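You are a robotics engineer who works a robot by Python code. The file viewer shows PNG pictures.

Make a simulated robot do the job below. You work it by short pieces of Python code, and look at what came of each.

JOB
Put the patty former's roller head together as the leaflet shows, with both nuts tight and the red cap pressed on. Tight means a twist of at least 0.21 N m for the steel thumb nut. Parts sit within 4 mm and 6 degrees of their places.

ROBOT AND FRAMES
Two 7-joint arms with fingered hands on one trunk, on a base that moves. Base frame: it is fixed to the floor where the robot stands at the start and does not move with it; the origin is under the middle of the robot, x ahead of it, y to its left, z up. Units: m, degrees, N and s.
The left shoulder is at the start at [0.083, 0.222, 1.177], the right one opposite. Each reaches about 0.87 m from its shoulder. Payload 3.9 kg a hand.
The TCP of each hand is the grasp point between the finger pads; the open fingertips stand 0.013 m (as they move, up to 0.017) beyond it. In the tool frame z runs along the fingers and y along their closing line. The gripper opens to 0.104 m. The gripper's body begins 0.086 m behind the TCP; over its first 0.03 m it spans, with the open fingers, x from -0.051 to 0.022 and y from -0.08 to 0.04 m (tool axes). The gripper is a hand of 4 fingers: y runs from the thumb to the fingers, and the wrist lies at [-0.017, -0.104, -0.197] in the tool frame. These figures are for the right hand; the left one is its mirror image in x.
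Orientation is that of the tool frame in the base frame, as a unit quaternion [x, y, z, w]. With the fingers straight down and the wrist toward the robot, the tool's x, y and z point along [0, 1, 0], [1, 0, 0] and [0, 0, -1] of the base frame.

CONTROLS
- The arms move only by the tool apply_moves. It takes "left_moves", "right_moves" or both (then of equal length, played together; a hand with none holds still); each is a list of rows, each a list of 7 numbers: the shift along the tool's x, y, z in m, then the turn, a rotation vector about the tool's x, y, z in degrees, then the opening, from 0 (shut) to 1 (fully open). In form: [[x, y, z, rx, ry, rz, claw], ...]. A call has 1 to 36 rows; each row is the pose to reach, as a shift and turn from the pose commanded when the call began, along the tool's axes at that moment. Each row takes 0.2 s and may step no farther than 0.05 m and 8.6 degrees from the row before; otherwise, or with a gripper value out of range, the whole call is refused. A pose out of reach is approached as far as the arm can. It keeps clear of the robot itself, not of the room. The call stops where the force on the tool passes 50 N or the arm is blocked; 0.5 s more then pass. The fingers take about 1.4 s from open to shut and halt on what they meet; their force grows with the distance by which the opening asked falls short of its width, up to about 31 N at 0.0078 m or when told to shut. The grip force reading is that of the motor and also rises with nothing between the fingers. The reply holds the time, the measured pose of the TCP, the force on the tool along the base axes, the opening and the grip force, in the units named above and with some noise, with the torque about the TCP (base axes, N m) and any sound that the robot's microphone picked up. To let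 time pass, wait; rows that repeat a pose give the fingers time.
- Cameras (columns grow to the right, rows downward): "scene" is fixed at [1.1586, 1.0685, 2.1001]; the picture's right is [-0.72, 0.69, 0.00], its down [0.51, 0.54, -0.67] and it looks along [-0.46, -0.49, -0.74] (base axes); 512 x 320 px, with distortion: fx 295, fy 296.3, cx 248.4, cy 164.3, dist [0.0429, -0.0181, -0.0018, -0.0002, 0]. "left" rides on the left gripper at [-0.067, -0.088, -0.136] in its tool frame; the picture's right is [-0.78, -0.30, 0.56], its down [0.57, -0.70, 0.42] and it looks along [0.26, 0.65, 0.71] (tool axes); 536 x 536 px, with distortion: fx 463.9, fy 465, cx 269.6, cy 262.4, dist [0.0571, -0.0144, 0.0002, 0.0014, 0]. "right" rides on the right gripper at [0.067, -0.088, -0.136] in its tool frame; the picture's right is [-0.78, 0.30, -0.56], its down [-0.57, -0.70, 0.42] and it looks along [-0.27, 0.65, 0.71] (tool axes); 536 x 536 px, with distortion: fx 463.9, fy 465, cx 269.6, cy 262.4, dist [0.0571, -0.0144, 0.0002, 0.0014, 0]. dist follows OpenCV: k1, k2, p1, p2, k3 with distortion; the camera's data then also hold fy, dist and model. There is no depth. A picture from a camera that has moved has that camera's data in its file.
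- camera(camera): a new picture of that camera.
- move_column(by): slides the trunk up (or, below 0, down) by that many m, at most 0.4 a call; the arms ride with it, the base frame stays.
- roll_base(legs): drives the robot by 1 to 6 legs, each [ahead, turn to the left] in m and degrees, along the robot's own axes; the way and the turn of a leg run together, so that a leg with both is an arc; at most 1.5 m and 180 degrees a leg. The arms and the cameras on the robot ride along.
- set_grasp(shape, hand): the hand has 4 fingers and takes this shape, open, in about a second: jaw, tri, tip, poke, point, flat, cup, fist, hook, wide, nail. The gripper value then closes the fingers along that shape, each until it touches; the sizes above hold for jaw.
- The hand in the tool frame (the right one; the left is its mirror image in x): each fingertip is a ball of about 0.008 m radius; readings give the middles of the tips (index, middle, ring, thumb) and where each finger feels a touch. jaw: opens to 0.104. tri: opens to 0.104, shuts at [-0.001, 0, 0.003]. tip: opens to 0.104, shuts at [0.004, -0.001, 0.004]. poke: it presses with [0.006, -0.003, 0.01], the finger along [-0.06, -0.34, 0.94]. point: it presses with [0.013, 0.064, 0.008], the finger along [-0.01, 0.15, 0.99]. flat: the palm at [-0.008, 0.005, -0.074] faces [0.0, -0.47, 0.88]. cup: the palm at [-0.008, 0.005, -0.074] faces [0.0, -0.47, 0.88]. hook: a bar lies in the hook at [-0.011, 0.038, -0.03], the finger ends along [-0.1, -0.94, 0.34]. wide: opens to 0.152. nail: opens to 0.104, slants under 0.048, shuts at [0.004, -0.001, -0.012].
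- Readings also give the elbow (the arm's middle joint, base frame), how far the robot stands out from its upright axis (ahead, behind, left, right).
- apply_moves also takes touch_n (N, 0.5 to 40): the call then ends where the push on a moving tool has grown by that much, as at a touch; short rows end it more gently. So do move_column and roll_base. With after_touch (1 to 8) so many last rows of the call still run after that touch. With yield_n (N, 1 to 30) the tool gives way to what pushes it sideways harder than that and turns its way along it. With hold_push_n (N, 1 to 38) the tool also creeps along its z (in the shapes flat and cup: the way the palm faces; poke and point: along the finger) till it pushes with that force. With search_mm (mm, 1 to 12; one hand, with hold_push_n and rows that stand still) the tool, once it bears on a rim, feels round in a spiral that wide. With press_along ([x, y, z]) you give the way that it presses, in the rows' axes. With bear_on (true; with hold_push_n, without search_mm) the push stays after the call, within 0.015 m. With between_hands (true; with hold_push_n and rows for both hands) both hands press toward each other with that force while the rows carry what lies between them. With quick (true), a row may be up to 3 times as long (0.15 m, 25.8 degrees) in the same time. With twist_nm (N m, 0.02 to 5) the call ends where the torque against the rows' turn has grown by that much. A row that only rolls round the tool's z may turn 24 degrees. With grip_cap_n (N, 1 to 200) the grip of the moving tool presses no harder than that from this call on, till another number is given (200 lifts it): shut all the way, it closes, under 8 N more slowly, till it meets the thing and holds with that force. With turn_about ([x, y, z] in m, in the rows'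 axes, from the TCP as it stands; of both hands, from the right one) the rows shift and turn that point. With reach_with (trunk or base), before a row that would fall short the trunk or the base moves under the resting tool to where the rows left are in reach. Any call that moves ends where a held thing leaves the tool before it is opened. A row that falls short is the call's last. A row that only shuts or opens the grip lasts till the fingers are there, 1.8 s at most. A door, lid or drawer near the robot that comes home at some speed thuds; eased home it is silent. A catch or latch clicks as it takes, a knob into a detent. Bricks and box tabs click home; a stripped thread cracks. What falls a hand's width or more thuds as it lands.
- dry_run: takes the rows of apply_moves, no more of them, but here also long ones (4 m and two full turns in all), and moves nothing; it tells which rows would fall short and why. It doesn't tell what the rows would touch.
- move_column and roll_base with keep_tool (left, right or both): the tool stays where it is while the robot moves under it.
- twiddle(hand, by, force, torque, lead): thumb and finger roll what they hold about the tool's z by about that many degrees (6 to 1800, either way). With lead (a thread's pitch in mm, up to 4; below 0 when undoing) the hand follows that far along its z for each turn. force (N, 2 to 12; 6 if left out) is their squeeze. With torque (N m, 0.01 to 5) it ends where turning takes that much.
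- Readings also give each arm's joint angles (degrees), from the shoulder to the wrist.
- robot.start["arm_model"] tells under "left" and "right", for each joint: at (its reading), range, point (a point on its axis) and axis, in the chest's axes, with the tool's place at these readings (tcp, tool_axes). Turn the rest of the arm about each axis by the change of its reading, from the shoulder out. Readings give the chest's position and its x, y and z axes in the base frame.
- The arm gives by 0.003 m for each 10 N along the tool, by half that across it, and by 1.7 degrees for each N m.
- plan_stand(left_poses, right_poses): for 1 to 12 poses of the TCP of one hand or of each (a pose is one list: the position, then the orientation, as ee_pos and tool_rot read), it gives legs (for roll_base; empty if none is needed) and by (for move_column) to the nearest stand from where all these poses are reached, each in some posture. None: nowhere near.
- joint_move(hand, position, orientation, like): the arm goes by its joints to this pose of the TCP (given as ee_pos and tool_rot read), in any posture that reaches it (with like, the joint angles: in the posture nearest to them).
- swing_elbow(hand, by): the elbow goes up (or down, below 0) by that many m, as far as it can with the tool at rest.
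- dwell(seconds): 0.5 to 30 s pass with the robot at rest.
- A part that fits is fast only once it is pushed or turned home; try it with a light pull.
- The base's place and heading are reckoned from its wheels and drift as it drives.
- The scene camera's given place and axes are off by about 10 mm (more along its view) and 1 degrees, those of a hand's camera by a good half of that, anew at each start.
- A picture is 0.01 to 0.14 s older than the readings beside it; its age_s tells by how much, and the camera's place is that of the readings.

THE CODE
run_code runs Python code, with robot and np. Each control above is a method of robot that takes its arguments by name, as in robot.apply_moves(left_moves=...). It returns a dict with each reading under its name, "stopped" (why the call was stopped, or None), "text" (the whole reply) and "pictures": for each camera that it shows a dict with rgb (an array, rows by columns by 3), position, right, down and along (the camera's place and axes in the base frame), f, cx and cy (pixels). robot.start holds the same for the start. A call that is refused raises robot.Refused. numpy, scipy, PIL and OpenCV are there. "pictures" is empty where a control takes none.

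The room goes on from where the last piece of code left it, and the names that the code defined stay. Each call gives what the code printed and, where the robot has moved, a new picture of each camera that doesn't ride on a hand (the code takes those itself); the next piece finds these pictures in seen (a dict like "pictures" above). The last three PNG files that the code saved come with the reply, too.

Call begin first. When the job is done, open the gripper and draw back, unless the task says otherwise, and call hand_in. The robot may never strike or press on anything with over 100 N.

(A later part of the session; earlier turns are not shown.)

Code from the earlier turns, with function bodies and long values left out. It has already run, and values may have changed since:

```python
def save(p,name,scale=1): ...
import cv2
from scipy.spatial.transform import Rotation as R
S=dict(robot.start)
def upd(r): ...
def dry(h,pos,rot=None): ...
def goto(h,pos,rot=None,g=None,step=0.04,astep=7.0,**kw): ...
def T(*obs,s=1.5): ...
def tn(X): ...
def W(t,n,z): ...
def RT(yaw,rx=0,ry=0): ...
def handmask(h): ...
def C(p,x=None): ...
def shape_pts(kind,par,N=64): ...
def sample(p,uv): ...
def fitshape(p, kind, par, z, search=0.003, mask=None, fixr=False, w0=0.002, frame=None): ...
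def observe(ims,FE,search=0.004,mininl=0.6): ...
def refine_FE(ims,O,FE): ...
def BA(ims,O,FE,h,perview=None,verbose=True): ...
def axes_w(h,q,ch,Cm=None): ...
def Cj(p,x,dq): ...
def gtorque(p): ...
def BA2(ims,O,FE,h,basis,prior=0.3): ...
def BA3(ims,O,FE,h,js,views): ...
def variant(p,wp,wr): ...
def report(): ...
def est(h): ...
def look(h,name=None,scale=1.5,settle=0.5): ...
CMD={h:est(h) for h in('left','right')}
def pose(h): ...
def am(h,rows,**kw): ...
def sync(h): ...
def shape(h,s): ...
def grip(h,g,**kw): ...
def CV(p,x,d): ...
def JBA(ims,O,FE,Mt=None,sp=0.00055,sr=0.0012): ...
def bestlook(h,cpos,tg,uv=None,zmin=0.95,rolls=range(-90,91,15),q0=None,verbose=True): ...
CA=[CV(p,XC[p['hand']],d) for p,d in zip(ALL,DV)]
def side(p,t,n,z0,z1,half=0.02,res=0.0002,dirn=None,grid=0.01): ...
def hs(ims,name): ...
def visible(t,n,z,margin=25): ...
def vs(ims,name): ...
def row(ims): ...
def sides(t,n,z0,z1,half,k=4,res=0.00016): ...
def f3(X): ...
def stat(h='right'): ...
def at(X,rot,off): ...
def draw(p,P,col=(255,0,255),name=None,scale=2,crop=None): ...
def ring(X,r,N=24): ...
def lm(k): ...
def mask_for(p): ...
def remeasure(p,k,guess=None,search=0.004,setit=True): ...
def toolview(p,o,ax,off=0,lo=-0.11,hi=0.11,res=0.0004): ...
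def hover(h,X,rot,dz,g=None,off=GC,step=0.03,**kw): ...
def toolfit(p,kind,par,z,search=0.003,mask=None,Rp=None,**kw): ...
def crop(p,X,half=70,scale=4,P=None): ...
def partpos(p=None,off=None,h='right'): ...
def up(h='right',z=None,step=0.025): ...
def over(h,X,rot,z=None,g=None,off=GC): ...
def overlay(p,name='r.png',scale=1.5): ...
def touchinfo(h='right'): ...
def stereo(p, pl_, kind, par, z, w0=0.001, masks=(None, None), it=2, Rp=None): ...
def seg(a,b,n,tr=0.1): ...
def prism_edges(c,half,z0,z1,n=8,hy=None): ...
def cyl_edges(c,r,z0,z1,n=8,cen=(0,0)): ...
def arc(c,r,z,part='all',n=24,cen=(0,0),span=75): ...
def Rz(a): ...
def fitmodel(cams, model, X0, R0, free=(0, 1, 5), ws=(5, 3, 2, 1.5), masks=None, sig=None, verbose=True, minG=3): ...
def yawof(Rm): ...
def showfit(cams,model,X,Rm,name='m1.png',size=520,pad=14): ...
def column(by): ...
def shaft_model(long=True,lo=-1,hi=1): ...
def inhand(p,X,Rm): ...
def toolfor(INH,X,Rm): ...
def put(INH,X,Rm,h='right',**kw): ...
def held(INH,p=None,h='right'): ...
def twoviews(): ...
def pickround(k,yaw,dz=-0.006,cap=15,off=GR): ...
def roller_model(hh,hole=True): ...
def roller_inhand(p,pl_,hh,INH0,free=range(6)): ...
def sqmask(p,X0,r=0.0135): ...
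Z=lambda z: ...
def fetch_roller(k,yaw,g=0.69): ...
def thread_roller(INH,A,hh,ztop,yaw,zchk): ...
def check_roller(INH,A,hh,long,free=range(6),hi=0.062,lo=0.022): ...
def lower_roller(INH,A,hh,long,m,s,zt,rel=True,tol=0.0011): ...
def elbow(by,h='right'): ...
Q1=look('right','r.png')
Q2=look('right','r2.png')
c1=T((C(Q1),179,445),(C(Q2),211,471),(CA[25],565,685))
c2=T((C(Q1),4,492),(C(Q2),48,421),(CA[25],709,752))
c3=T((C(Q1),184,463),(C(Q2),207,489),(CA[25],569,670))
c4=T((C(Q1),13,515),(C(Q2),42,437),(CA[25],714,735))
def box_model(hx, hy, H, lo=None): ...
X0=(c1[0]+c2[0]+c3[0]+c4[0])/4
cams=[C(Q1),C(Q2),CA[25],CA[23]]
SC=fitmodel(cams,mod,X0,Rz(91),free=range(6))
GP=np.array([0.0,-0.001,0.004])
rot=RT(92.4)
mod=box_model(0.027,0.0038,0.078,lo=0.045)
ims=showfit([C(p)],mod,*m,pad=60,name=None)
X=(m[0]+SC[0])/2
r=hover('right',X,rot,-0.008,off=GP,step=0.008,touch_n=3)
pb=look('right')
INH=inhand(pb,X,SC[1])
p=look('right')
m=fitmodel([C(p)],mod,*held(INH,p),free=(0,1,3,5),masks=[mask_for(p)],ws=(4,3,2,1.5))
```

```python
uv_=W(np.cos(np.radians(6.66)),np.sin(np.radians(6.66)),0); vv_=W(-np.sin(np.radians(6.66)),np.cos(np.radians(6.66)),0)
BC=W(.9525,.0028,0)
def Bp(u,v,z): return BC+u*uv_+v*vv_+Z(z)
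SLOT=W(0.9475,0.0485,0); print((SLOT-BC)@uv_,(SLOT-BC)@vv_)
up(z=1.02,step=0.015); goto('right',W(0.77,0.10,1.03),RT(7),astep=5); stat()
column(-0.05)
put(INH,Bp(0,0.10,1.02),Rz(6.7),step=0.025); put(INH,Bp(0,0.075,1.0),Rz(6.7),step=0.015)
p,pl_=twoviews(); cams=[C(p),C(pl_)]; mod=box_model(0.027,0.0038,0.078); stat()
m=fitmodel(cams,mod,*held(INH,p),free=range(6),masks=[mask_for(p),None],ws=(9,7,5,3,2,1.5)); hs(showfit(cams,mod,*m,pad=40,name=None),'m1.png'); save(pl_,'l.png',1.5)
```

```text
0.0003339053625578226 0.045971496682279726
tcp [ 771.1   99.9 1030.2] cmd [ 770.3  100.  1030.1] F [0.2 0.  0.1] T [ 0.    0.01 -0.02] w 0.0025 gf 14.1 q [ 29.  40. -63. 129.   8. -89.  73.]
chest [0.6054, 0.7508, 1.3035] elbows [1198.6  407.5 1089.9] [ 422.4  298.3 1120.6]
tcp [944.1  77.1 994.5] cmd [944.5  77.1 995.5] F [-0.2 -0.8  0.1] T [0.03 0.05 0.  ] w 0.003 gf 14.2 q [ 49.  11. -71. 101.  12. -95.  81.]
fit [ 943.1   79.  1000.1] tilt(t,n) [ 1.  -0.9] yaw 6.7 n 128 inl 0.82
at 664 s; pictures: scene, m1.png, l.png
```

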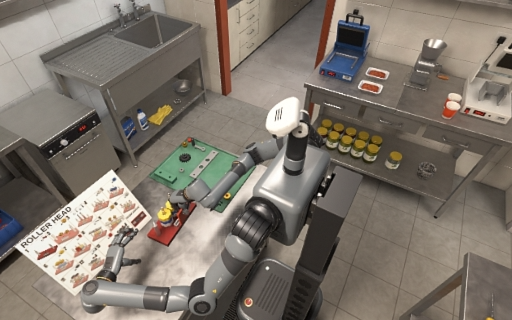

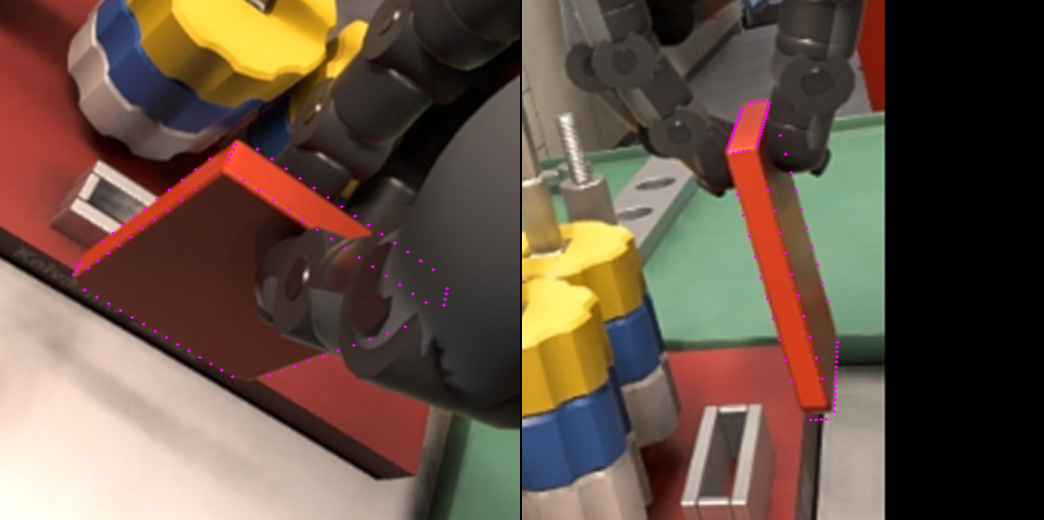

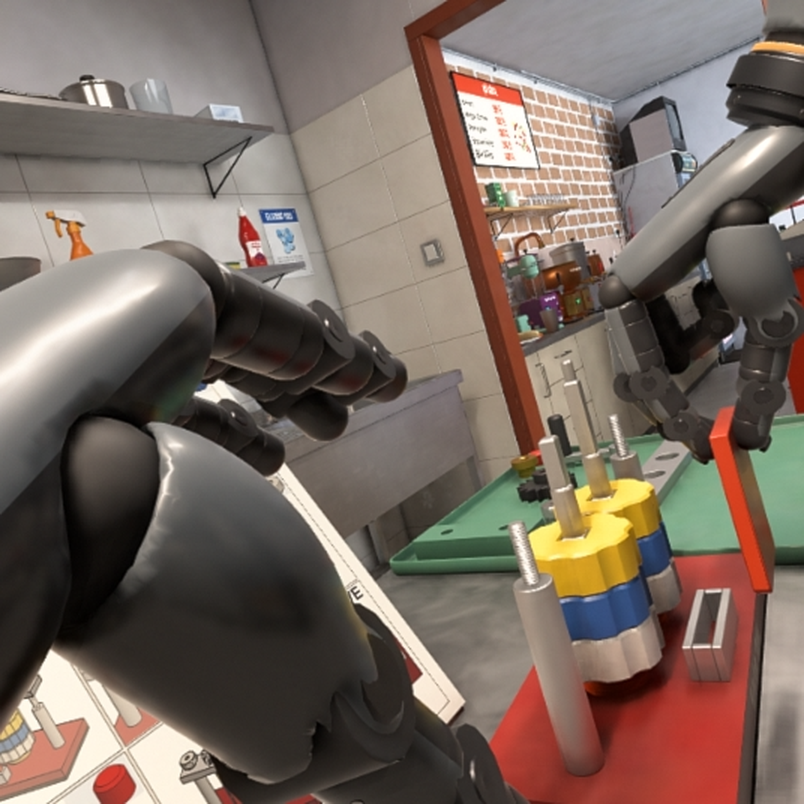

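```python
mod=box_model(0.027,0.0038,0.076); m=fitmodel(cams,mod,*m,free=range(6),masks=[mask_for(p),None],ws=(2,1.5)); INH=inhand(p,*m)
put(INH,SLOT+Z(0.995),Rz(6.7),step=0.005,touch_n=2.5); put(INH,SLOT+Z(0.982),Rz(6.7),step=0.005,touch_n=2.5)
p,pl_=twoviews(); cams=[C(p),C(pl_)]; stat()
m=fitmodel(cams,mod,*held(INH,p),free=range(6),masks=[mask_for(p),None],ws=(3,2,1.5)); INH=inhand(p,*m)
print('bottom',f3(m[0]+m[1].apply([0,0,-0.076])),f3(SLOT))
slotm=box_model(0.031,0.0082,0.018); sl=fitmodel(cams,slotm,SLOT+Z(0.9),Rz(6.7),free=(0,1),masks=[mask_for(p),None],ws=(2,1.5))
hs(showfit(cams,mod,*m,pad=60,name=None)+showfit(cams[1:],slotm,*sl,pad=20,name=None),'m1.png')
```

```text
fit [942.9  78.8 999.8] tilt(t,n) [ 0.8 -1.3] yaw 6.8 n 128 inl 0.69
tcp [947.9  46.6 977.8] cmd [948.4  46.8 977.3] F [ 0.1 -0.8 -0.6] T [0.02 0.02 0.02] w 0.0026 gf 13.6 q [ 50.  11. -72.  95.  12. -88.  81.]
fit [947.5  48.7 982.1] tilt(t,n) [0.2 1.1] yaw 5.9 n 127 inl 0.8
bottom [947.3  47.3 906.1] [947.5  48.5   0. ]
fit [947.  49. 900.] tilt(t,n) [0. 0.] yaw 6.7 n 140 inl 0.62
at 670 s; pictures: scene, m1.png
```

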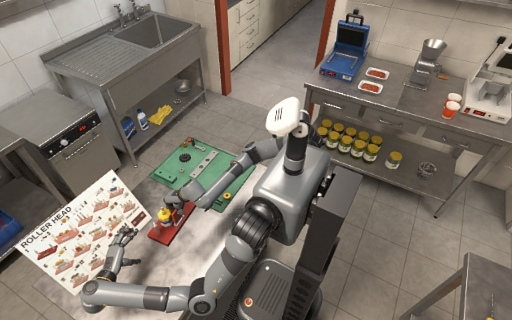

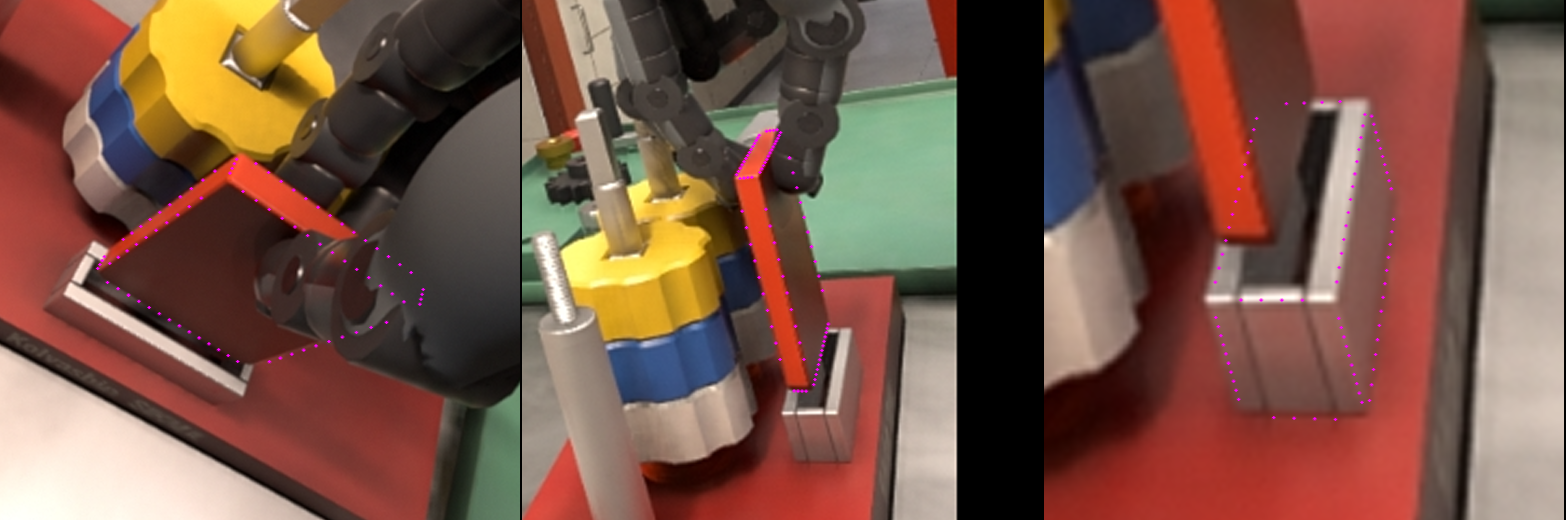

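```python
rot=R.from_euler('z',0.6,degrees=True)*CMD['right'][1]
goto('right',CMD['right'][0]+W(-0.0002,0.0014,-0.003),rot,step=0.002)
p,pl_=twoviews(); cams=[C(p),C(pl_)]
m=fitmodel(cams,mod,*held(INH,p),free=range(6),masks=[mask_for(p),None],ws=(3,2,1.5)); INH=inhand(p,*m); b=m[0]+m[1].apply([0,0,-0.076]); print('bottom',f3(b))
r=goto('right',CMD['right'][0]+Z(-0.013),step=0.002,touch_n=2.5); stat()
p,pl_=twoviews(); cams=[C(p),C(pl_)]
m=fitmodel(cams,box_model(0.027,0.0038,0.076,lo=0.06),*held(INH,p),free=range(6),masks=[mask_for(p),None],ws=(3,2,1.5))
hs(showfit(cams,mod,*m,pad=60,name=None)+showfit(cams[1:],slotm,*sl,pad=20,name=None),'m1.png')
```

```text
fit [947.   50.1 978.8] tilt(t,n) [ 0.2 -0.7] yaw 6.7 n 127 inl 0.64
bottom [946.8  51.  902.8]
STOP: stopped in row 7 (right hand): the force on the tool changed by as much as was asked; the commanded pose now lies on the row's line, as far along as the tool got
tcp [948.4  48.4 963.3] cmd [948.4  48.4 963.3] F [ 0.   0.1 -0.2] T [-0.03 -0.01 -0.01] w 0.0027 gf 14.1 q [ 49.  11. -73.  94.  11. -86.  81.]
fit [947.8  50.8 968. ] tilt(t,n) [0.3 1.4] yaw 7.3 n 90 inl 0.82
at 676 s; pictures: scene, m1.png
```

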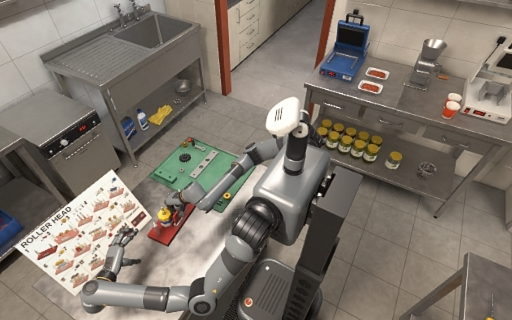

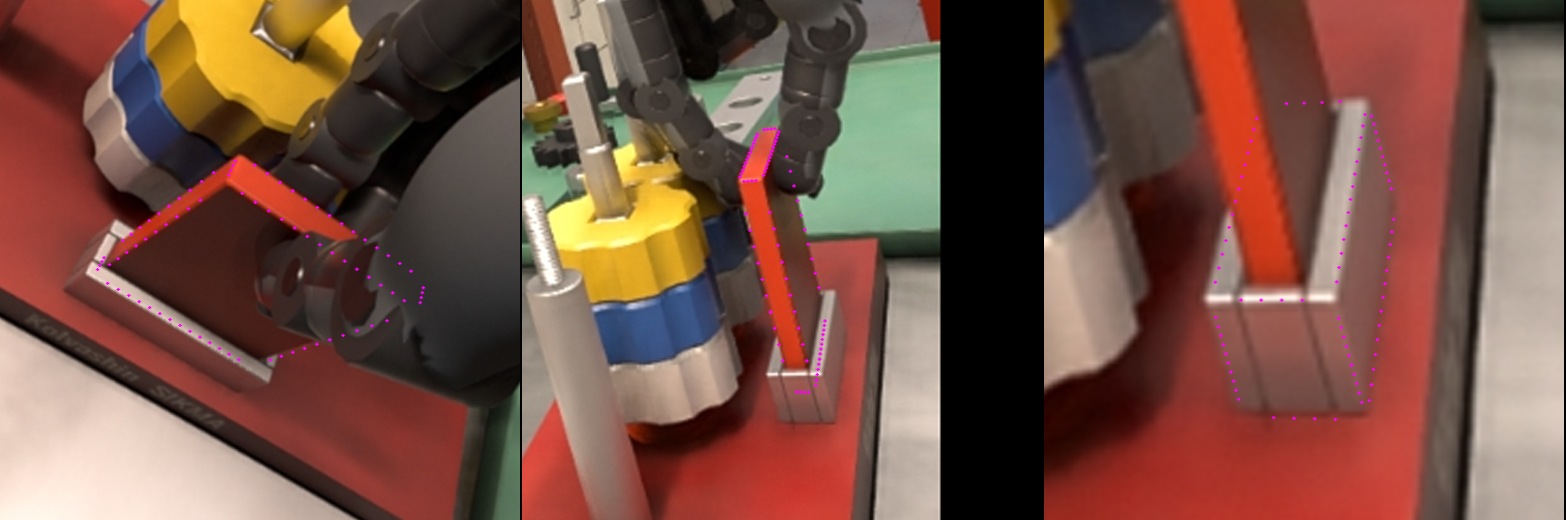

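```python
grip('right',0.13); stat()
goto('right',CMD['right'][0]+Z(0.012),step=0.003); goto('right',CMD['right'][0]+W(0,0.004,0.03),step=0.008); up(z=1.08,step=0.015)
p,pl_=twoviews(); cams=[C(p),C(pl_)]; mod=box_model(0.027,0.0038,0.076,lo=0.055)
SCR=fitmodel(cams,mod,SLOT+Z(0.958),Rz(6.7),free=range(6),masks=[mask_for(p),None],ws=(6,4,3,2,1.5))
hs(showfit(cams,mod,*SCR,pad=70,name=None),'m1.png')
```

```text
tcp [947.9  48.8 963.5] cmd [948.2  48.5 963.4] F [0.6 1.  1.2] T [-0.03 -0.01  0.01] w 0.0116 gf 0.1 q [ 49.  11. -73.  94.  11. -86.  81.]
fit [946.6  48.7 960.6] tilt(t,n) [0.7 0.9] yaw 6.8 n 132 inl 0.81
at 684 s; pictures: scene, m1.png
```

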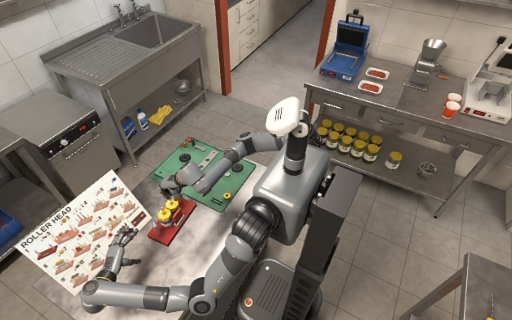

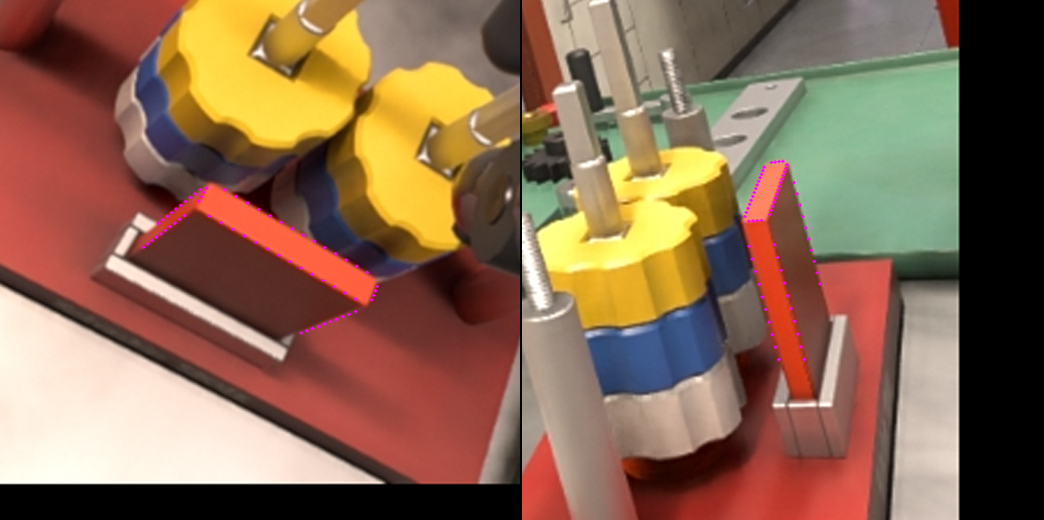

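```python
up(z=1.10); goto('right',W(0.72,-0.03,1.10),RT(2),step=0.03); shape('right','jaw')
def brpose():
    a=lm('bra');b=lm('brb');d=tn(a-b); return (lm('brA')+lm('brB')+a+b)/4,np.degrees(np.arctan2(d[1],d[0]))
BX,BY=brpose(); print(f3(BX),BY); rot=RT(BY); GB=np.array([-0.003,0,0.004])
hover('right',BX+W(-0.03,0.02,0),rot,0.16,g=0.56,off=GB); p=look('right')
for k in('bra','brA','brB','brb'): remeasure(p,k,setit=False)
hover('right',BX,rot,0.04,off=GB,step=0.02); p=look('right')
for k in('bra','brA','brB'): remeasure(p,k,setit=False)
overlay(p); stat(); print(touchinfo())
```

```text
[585.9 -83.7 875.6] 1.8922660585803974
bra not seen
brA [615.6 -82.4  12.4] [] inl 1.0 shift [-0.3  0.3]
brB [555.7 -84.4  12.4] [] inl 1.0 shift [-0.3  0.3]
brb not seen
bra [681.  -79.9   4.8] [] inl 0.6875 shift [0.2 0.7]
brA [616.1 -81.9  12.5] [] inl 1.0 shift [0.2 0.8]
brB not seen
tcp [589.4 -84.4 919.4] cmd [589.  -84.  919.3] F [ 0.2 -0.5  0.5] T [-0.06 -0.02  0.03] w 0.0582 gf 0.1 q [ 29.  47. -46.  97.  26. -59.  52.]
['right_fingertips: [[0.01, 0.0365, 0.0038], [-0.0108, 0.0365, 0.0043], [-0.0323, 0.0369, 0.0006], [0.0001, -0.0378, 0.003]]']
at 695 s; pictures: scene, r.png
```

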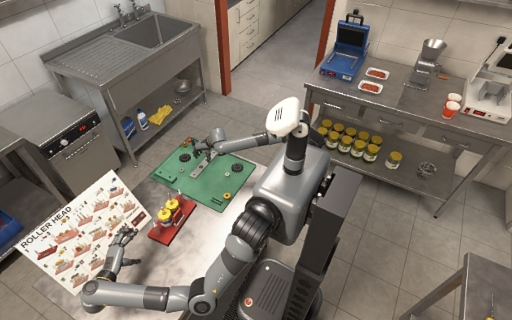

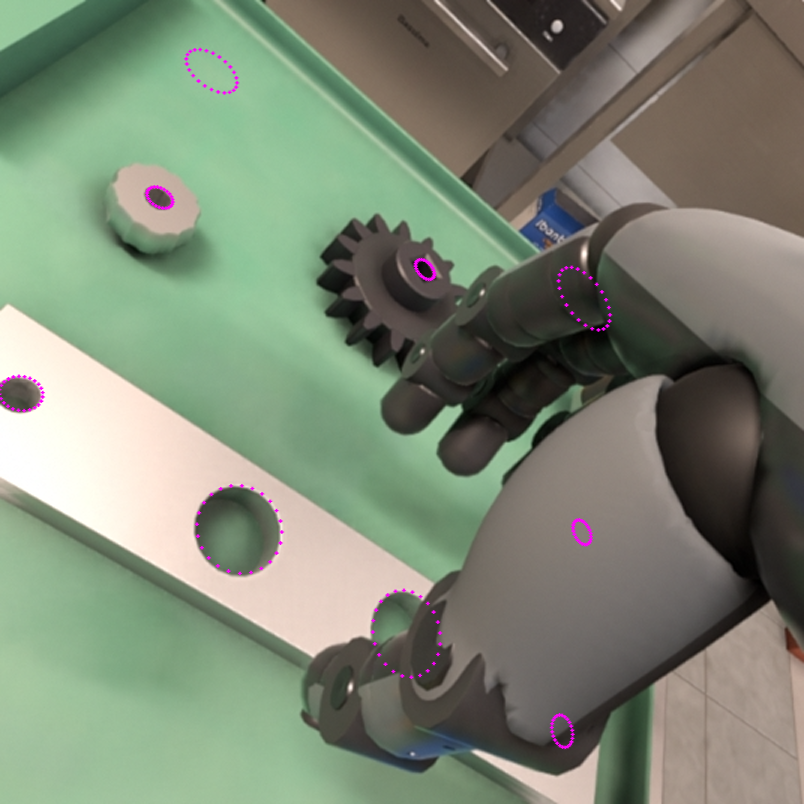

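```python
GB=np.array([-0.002,-0.0003,0.004])
hover('right',BX,rot,0.006,off=GB,step=0.008,touch_n=3)
r=hover('right',BX,rot,-0.009,off=GB,step=0.002,touch_n=3); stat(); print(touchinfo())
pb=look('right'); print(f3(pb['Pt']),S['right_mean force'])
```

```text
STOP: stopped in row 7 (right hand): the force on the tool changed by as much as was asked; the commanded pose now lies on the row's line, as far along as the tool got
tcp [588.2 -84.1 877. ] cmd [588.2 -84.1 877. ] F [1.5 0.4 0.5] T [-0.02  0.02  0.02] w 0.0577 gf 0.1 q [ 28.  44. -48.  91.  22. -54.  52.]
['right_fingertips: [[0.01, 0.0365, 0.0038], [-0.0116, 0.036, 0.0033], [-0.0323, 0.0369, 0.0006], [0.0001, -0.0378, 0.003]]', 'right_touch: [-, [-0.0107, 0.0354, 0.0127], -, -]']
[587.  -84.2 877.1] [0.18, -0.21, 0.84]
at 702 s; pictures: scene
```

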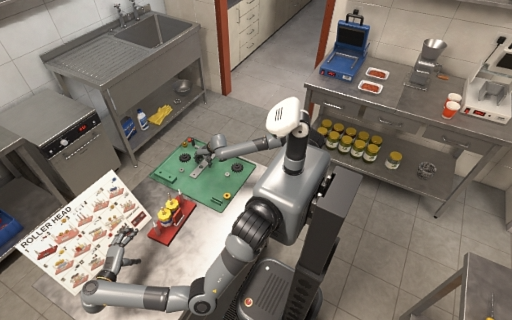

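```python
r=am('right',[[0,0,0,0,0,0,0.56]]*3,hold_push_n=4); stat(); print(touchinfo())
r=am('right',[[0,0,0,0,0,0,0.0]]*2,hold_push_n=3,grip_cap_n=25); upd(robot.dwell(seconds=1)); stat(); print(touchinfo())
pb=look('right'); print(f3(pb['Pt']),S['right_mean force'])
for k in('bra','brA'): remeasure(pb,k,setit=False)
goto('right',CMD['right'][0]+Z(0.012),step=0.003); p=look('right'); stat(); print(touchinfo(),S['right_mean force'])
hs([overlay(pb,None),overlay(p,None)],'m1.png')
```

```text
tcp [587.4 -84.8 876.4] cmd [587.4 -84.8 876.4] F [-1.7 -0.1  5.5] T [ 0.05 -0.02 -0.01] w 0.0583 gf 0.0 q [ 28.  44. -48.  91.  22. -54.  52.]
['right_fingertips: [[0.01, 0.0359, 0.0043], [-0.0109, 0.0369, 0.003], [-0.0323, 0.0369, 0.0006], [0.0001, -0.0378, 0.003]]', 'right_touch: [[0.0158, 0.0376, 0.0115], -, -, [0.0043, -0.0429, 0.011]]']
tcp [588.1 -83.8 877.2] cmd [588.4 -84.5 877. ] F [0.3 2.  2.6] T [ 0.09 -0.02 -0.02] w 0.0318 gf 25.5 q [ 28.  44. -48.  91.  22. -54.  52.]
['right_fingertips: [[0.0086, 0.0234, 0.0043], [-0.0106, 0.0232, 0.0035], [-0.0314, 0.0235, 0.0001], [0.0002, -0.028, 0.0028]]', 'right_touch: [[0.0095, 0.0175, 0.0039], [-0.0109, 0.0181, 0.0042], [-0.0305, 0.0174, 0.001], [0.0003, -0.0226, 0.0037]]']
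[587.7 -84.3 877.4] [-0.17, 0.99, 2.83]
bra [681.1 -80.2   4.9] [] inl 1.0 shift [0.2 0.4]
brA [615.7 -81.5  12.5] [] inl 1.0 shift [-0.2  1.2]
tcp [586.6 -84.4 886.3] cmd [588.4 -84.5 889. ] F [ 0.8 -0.1 -2.6] T [ 0.01  0.02 -0.01] w 0.0312 gf 25.7 q [ 28.  45. -47.  93.  23. -55.  52.]
['right_fingertips: [[0.0086, 0.0234, 0.0043], [-0.0106, 0.0232, 0.0035], [-0.0314, 0.0235, 0.0001], [0.0002, -0.028, 0.0028]]', 'right_touch: [[0.0091, 0.0185, 0.0046], [-0.0109, 0.0175, 0.0044], [-0.0316, 0.018, 0.0009], [-0.0006, -0.0219, 0.004]]'] [-0.2, -0.03, -2.34]
at 709 s; pictures: scene, m1.png
```

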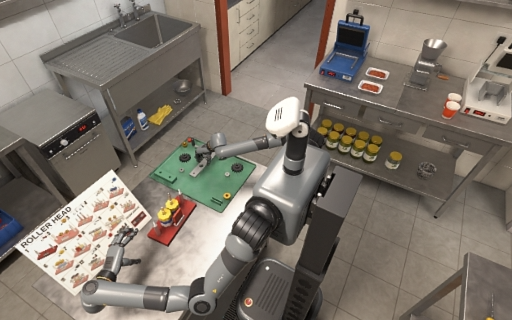

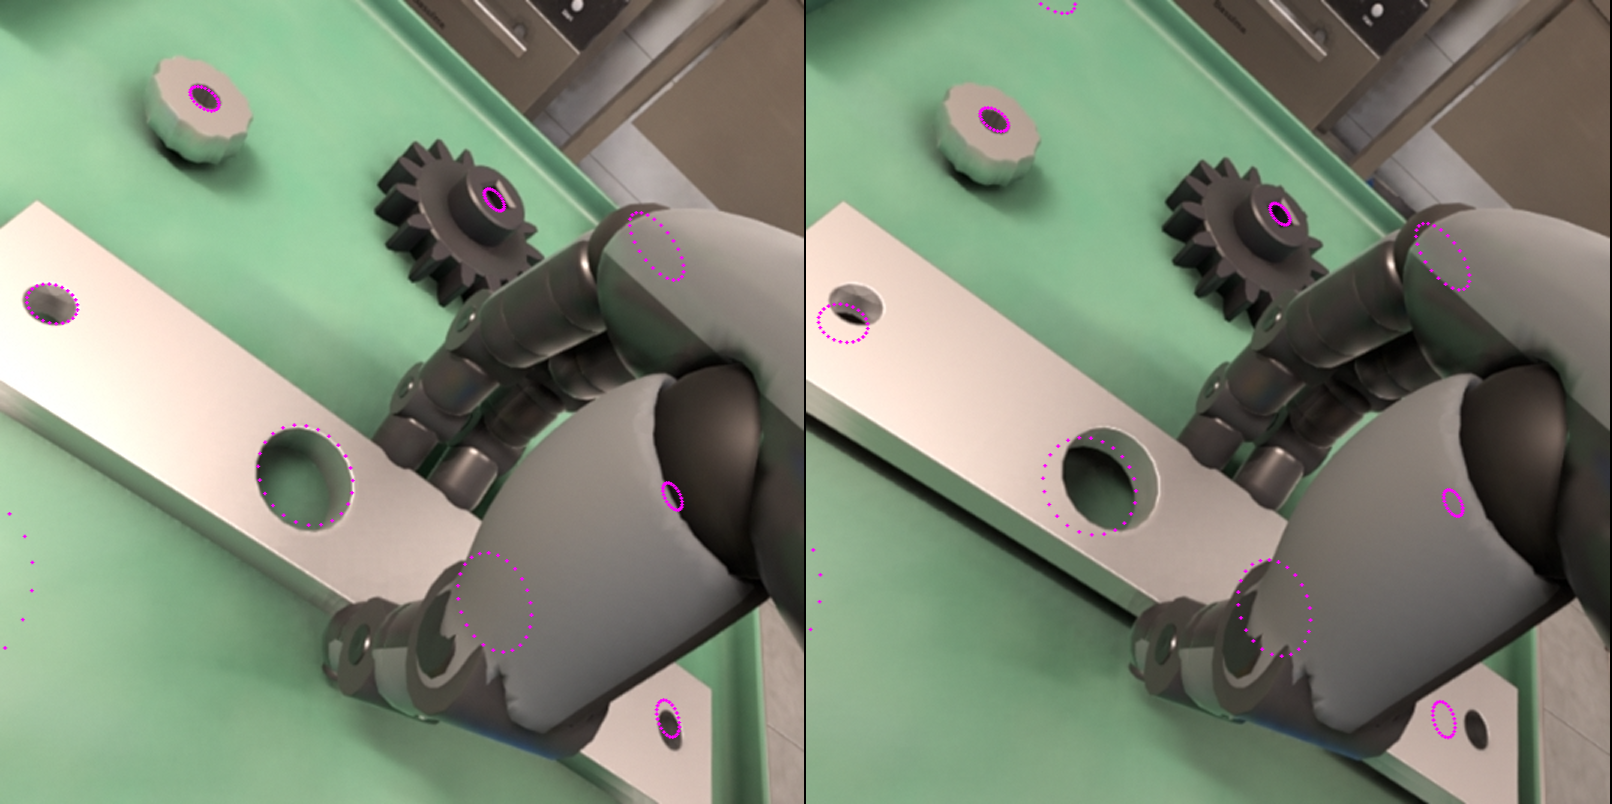

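```python
def bridge_model(big=True):
    def m(c):
        E=[arc(c,0.0047,-0.0002,'all',24,(s*0.095,0)) for s in(-1,1)]
        if big: E+=[arc(c,0.0124,-0.0002,'all',32,(s*0.03,0)) for s in(-1,1)]
        for s in(-1,1):
            if s*c[1]<0.02: E.append(seg([-.112,s*.02,-.0003],[.112,s*.02,-.0003],40,0.03))
            else: E.append(seg([-.112,s*.02,-.0115],[.112,s*.02,-.0115],40,0.03)); E.append(seg([-.112,s*.02,-.0003],[.112,s*.02,-.0003],40,0.03))
            E.append(seg([s*.112,-.02,-.0003],[s*.112,.02,-.0003],10,0.1))
        return np.vstack([e[0] for e in E]),np.vstack([e[1] for e in E])
    return m
def mask_br(p):
    m=mask_for(p).copy(); cv2.fillPoly(m,[(np.array([(625,690),(665,665),(804,600),(804,804),(590,804),(600,745)])/1.5).astype(np.int32)],255); return m
INH=inhand(pb,BX+W(0,0.0015,0),Rz(BY-0.4)); mod=bridge_model()
m=fitmodel([C(p)],mod,*held(INH,p),free=range(6),masks=[mask_br(p)],ws=(5,3,2,1.5)); INH=inhand(p,*m); print(INH[0])
ims=showfit([C(p)],mod,*m,name=None,size=700)
up(z=1.08,step=0.015)
put(INH,W(0.76,-0.04,1.08),Rz(5),step=0.02); put(INH,BC+Z(1.075),Rz(6.66),step=0.02)
p,pl_=twoviews(); stat(); print(touchinfo())
m=fitmodel([C(p)],mod,*held(INH,p),free=range(6),masks=[mask_br(p)],ws=(5,3,2,1.5)); INH=inhand(p,*m); print(INH[0])
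hs(ims+showfit([C(p)],mod,*m,name=None,size=700),'m1.png'); save(pl_,'l.png',1.5)
```

```text
fit [584.8 -82.  885.8] tilt(t,n) [ 0.2 -1.2] yaw 1.1 n 144 inl 0.88
[-0.0017 -0.0026  0.0008]
tcp [ 954.2    0.6 1073.5] cmd [ 954.6    0.7 1075.2] F [ 0.1 -0.1 -3.2] T [-0.01  0.    0.  ] w 0.0312 gf 24.6 q [ 63.  12. -64.  94.  26. -91.  76.]
['right_fingertips: [[0.0086, 0.0234, 0.0043], [-0.0106, 0.0232, 0.0035], [-0.0314, 0.0235, 0.0001], [-0.0005, -0.0266, 0.0035]]', 'right_touch: [[0.0087, 0.0181, 0.004], [-0.0113, 0.0179, 0.0042], [-0.0306, 0.0181, 0.0007], [-0.0002, -0.0224, 0.003]]']
fit [ 952.4    2.6 1072.5] tilt(t,n) [-0.4  0.2] yaw 6.5 n 144 inl 0.83
[-0.0017 -0.0022  0.0012]
at 720 s; pictures: scene, m1.png, l.png
```

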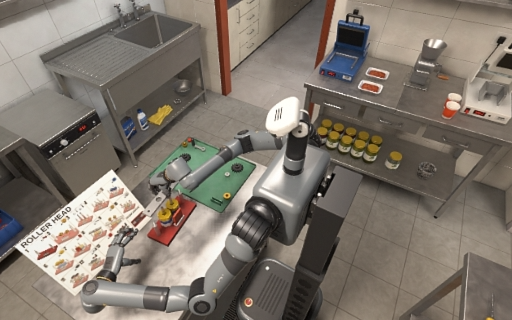

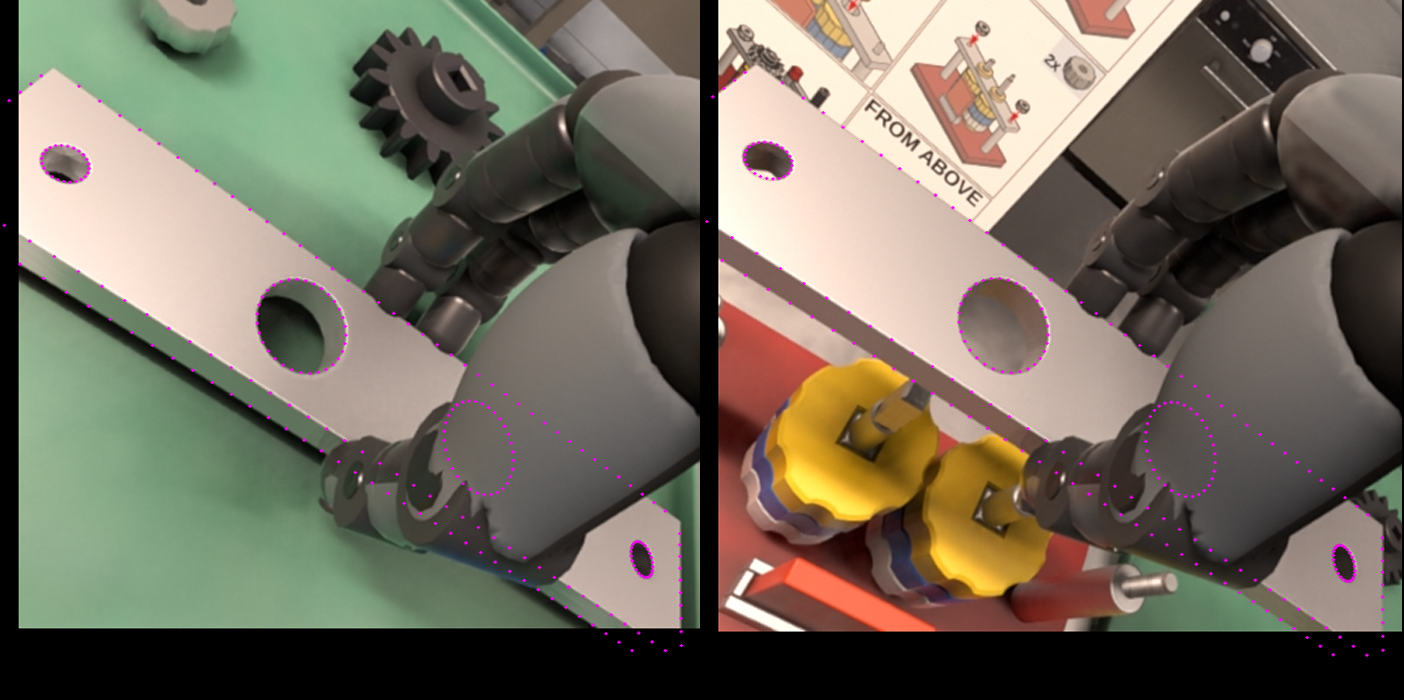

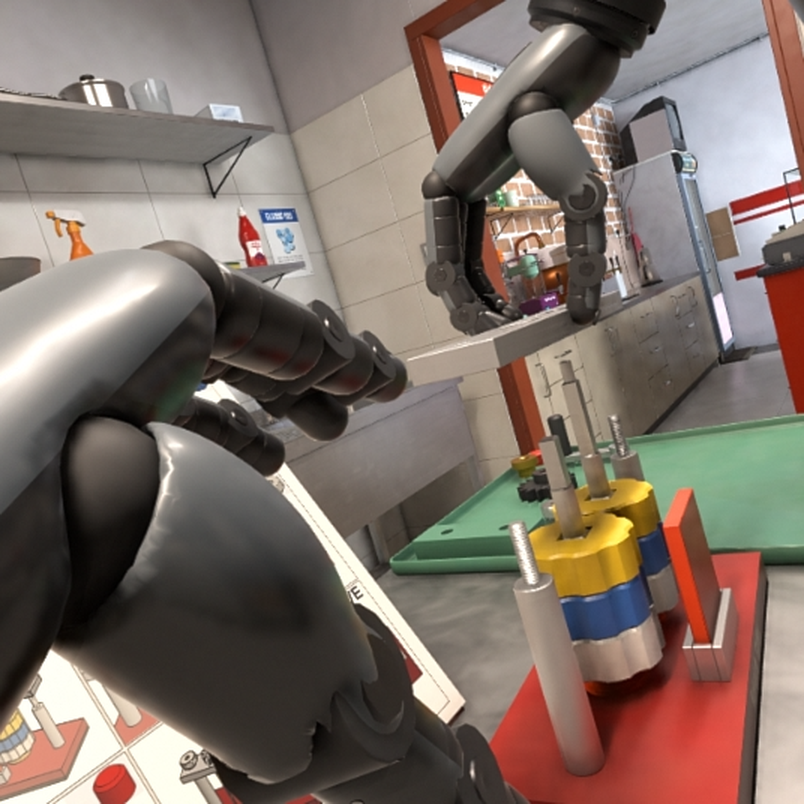

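```python
def posts_model(z0=0.885,stud=True):
    def m(c):
        E=[]
        for s in(-1,1):
            E+=cyl_edges(c,0.009,z0,0.966,16,(s*0.095,0))
            if stud: E+=cyl_edges(c,0.0039,0.968,0.993,8,(s*0.095,0))
        return np.vstack([e[0] for e in E]),np.vstack([e[1] for e in E])
    return m
ids=[i for i in range(len(CA)) if i in (9,10,11,12,13,14,15,16,17,18,19,20)]
BP=fitmodel([CA[i] for i in ids],posts_model(),BC,Rz(6.66),free=(0,1,5),masks=[handmask(CA[i]['hand']) for i in ids],ws=(2,1.5)); print(yawof(BP[1]))
put(INH,BC+Z(1.011),Rz(6.66),step=0.006,touch_n=3)
p,pl_=twoviews(); stat(); cams=[C(p),C(pl_)]
m=fitmodel(cams,bridge_model(False),*held(INH,p),free=range(6),masks=[mask_br(p),None],ws=(3,2,1.5))
m1=fitmodel(cams[:1],bridge_model(False),*held(INH,p),free=range(6),masks=[mask_br(p)],ws=(3,2,1.5))
b=fitmodel(cams,posts_model(),*BP,free=(0,1,5),masks=[mask_br(p),None],ws=(2,1.5)); print(yawof(m[1]),yawof(b[1]))
vs([row(showfit(cams,bridge_model(False),*m,name=None,size=700,pad=25)),row(showfit(cams,posts_model(),*b,name=None,size=700,pad=25))],'m1.png')
```

```text
fit [952.5   2.6   0. ] tilt(t,n) [0. 0.] yaw 6.7 n 744 inl 0.8
6.7168751734365575
tcp [ 953.5    0.4 1011.9] cmd [ 954.1    0.8 1012. ] F [ 0.1  0.6 -2.2] T [ 0.01 -0.   -0.02] w 0.0312 gf 24.8 q [ 60.  11. -70.  90.  22. -85.  79.]
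fit [ 951.9    2.2 1010.4] tilt(t,n) [0.1 0.6] yaw 6.4 n 274 inl 0.79
fit [ 951.7    2.4 1010.8] tilt(t,n) [-0.2 -0.2] yaw 6.7 n 112 inl 0.88
fit [952.3   2.5   0. ] tilt(t,n) [0. 0.] yaw 6.7 n 106 inl 0.67
6.447865344840337 6.733000881257823
at 726 s; pictures: scene, m1.png
```

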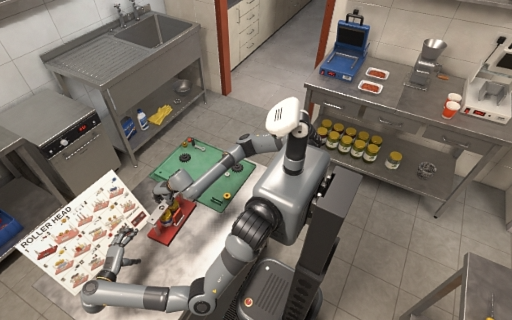

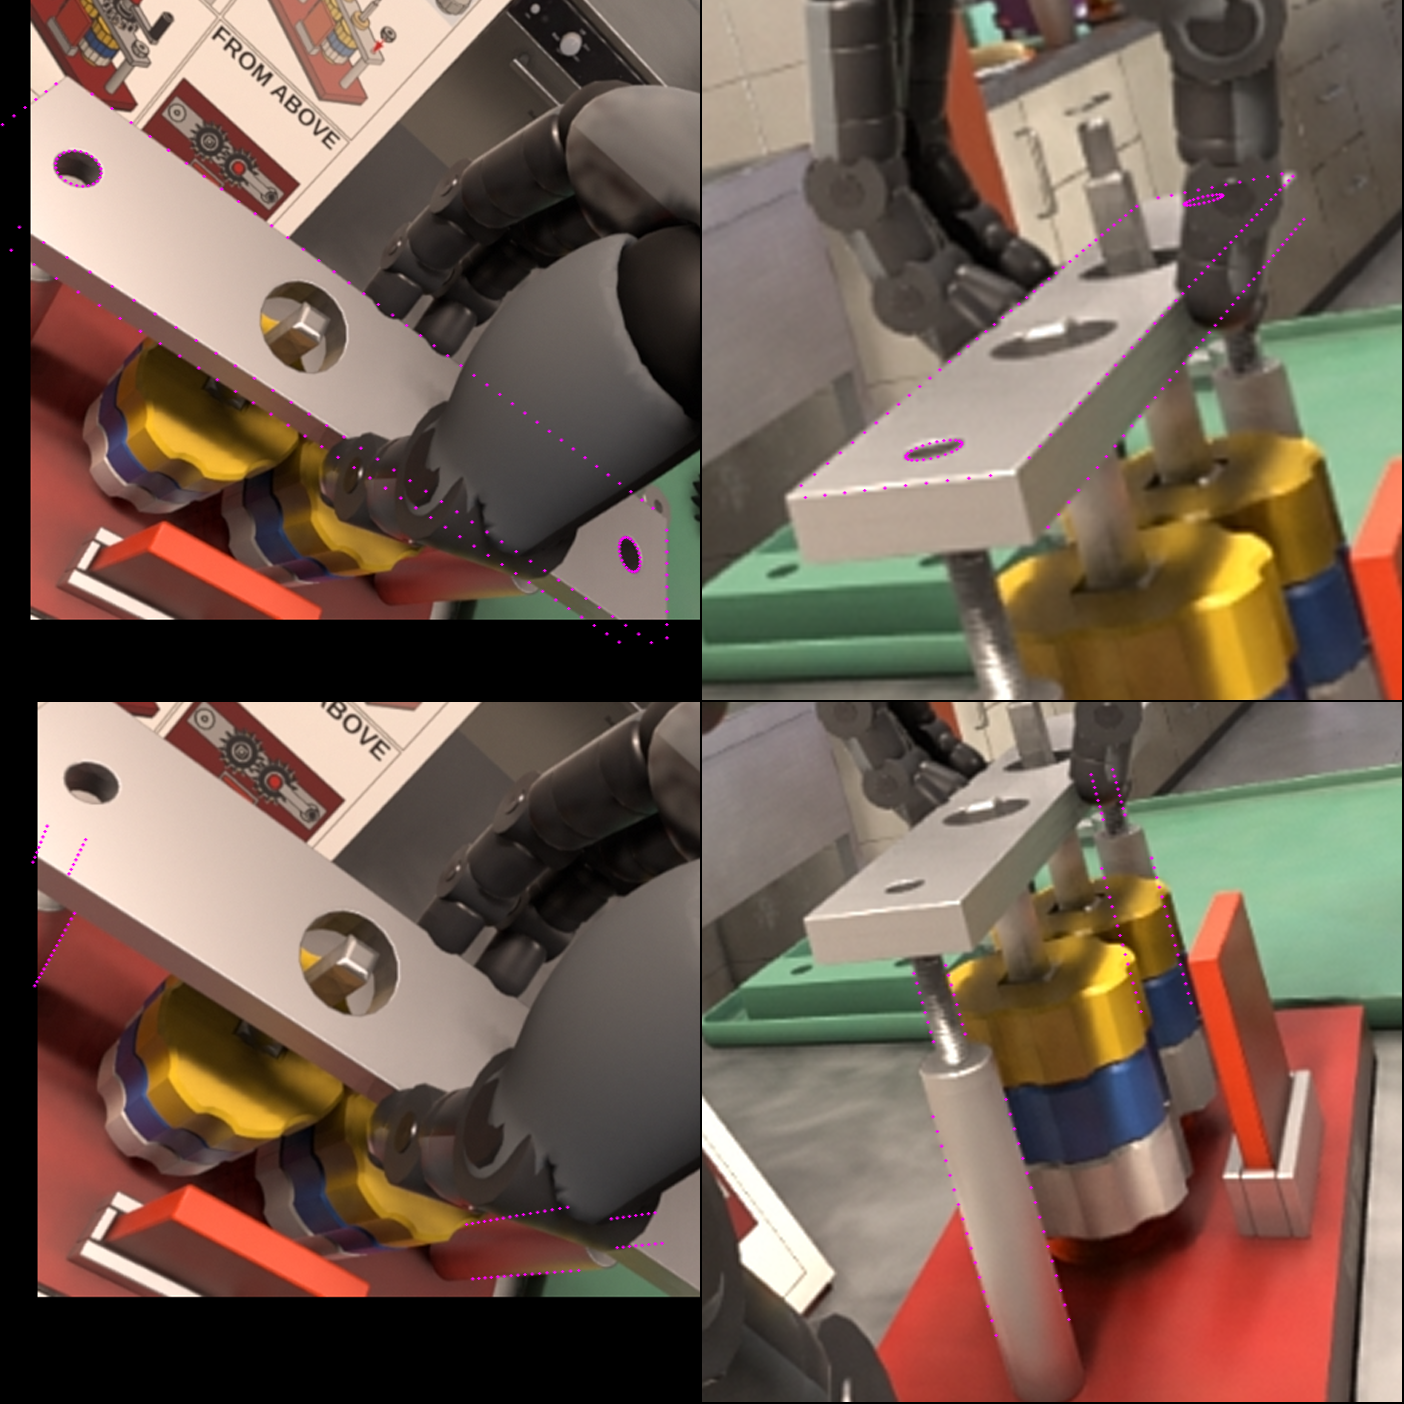

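```python
rot=R.from_euler('z',0.12,degrees=True)*CMD['right'][1]
r=goto('right',CMD['right'][0]+W(0.0005,0.0002,-0.011),rot,step=0.0015,touch_n=2); stat()
p,pl_=twoviews(); cams=[C(p),C(pl_)]; print(S['right_mean force'])
m=fitmodel(cams,bridge_model(False),*held(INH,p),free=range(6),masks=[mask_br(p),None],ws=(5,3,2,1.5))
hs(showfit(cams,bridge_model(False),*m,name=None,size=700,pad=25),'m1.png')
```

```text
tcp [ 954.8    2.4 1001.1] cmd [ 954.6    1.  1001. ] F [-0.9  0.1 -2.7] T [-0.03 -0.03  0.  ] w 0.0312 gf 25.3 q [ 59.  11. -71.  89.  21. -84.  79.]
[0.25, -0.14, -2.84]
fit [ 952.9    4.1 1000.2] tilt(t,n) [0.1 0.6] yaw 6.4 n 287 inl 0.71
at 731 s; pictures: scene, m1.png
```

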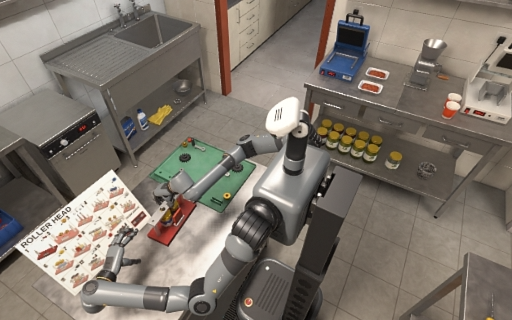

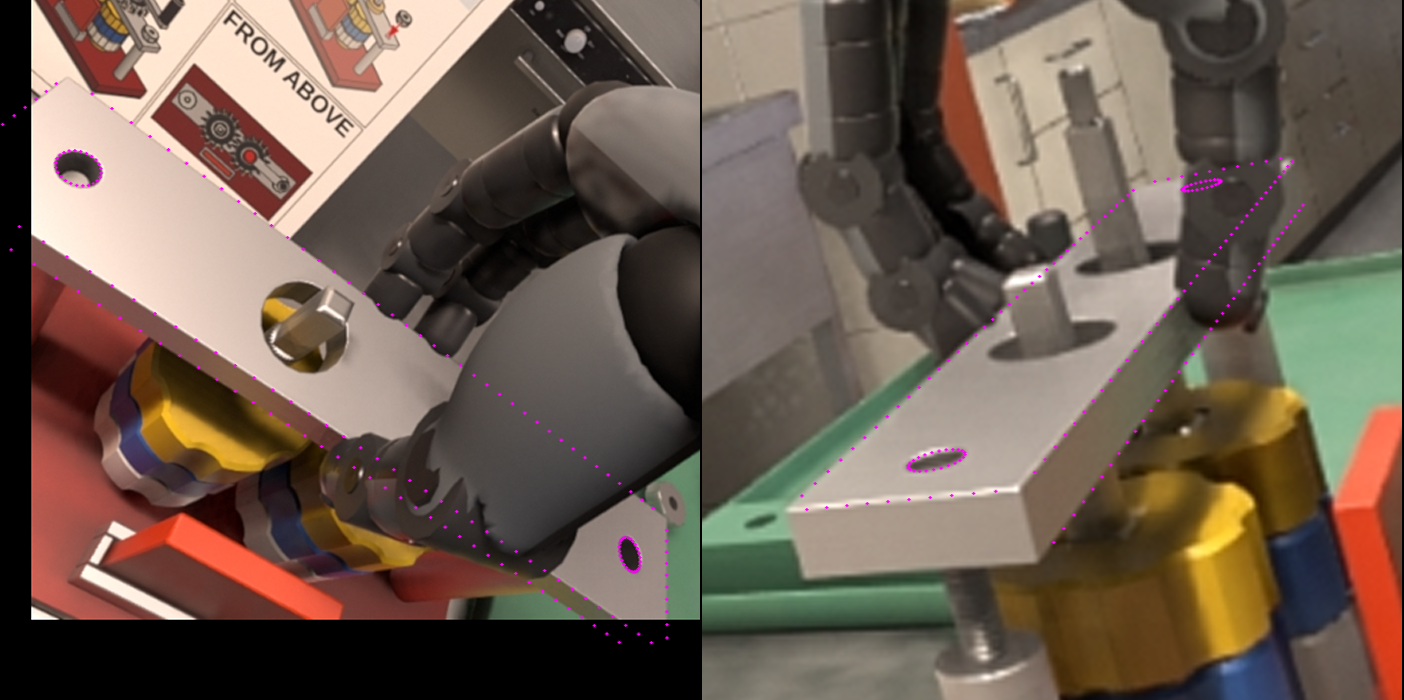

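```python
r=goto('right',CMD['right'][0]+W(0,-0.0003,-0.027),step=0.002,touch_n=3); stat()
p,pl_=twoviews(); cams=[C(p),C(pl_)]; print(S['right_mean force'],touchinfo())
m=fitmodel(cams,bridge_model(False),*held(INH,p),free=range(6),masks=[mask_br(p),None],ws=(5,3,2,1.5))
hs(showfit(cams,bridge_model(False),*m,name=None,size=700,pad=25),'m1.png')
```

```text
STOP: stopped in row 14 (right hand): the force on the tool changed by as much as was asked; the commanded pose now lies on the row's line, as far along as the tool got
tcp [953.6   1.6 979.7] cmd [953.6   1.6 979.7] F [-0.1 -0.8 -1.3] T [-0.    0.03  0.04] w 0.0301 gf 25.5 q [ 57.  11. -72.  87.  19. -82.  80.]
[0.19, 0.17, -1.12] ['right_fingertips: [[0.0086, 0.0234, 0.0043], [-0.0106, 0.0232, 0.0035], [-0.0314, 0.0235, 0.0001], [0.0002, -0.0274, 0.0029]]', 'right_touch: [[0.0092, 0.019, 0.0045], [-0.0108, 0.0176, 0.004], [-0.031, 0.017, 0.0013], [0.0003, -0.0218, 0.0031]]']
fit [951.9   4.2 979.1] tilt(t,n) [-0.2  0.2] yaw 6.8 n 283 inl 0.61
at 737 s; pictures: scene, m1.png
```

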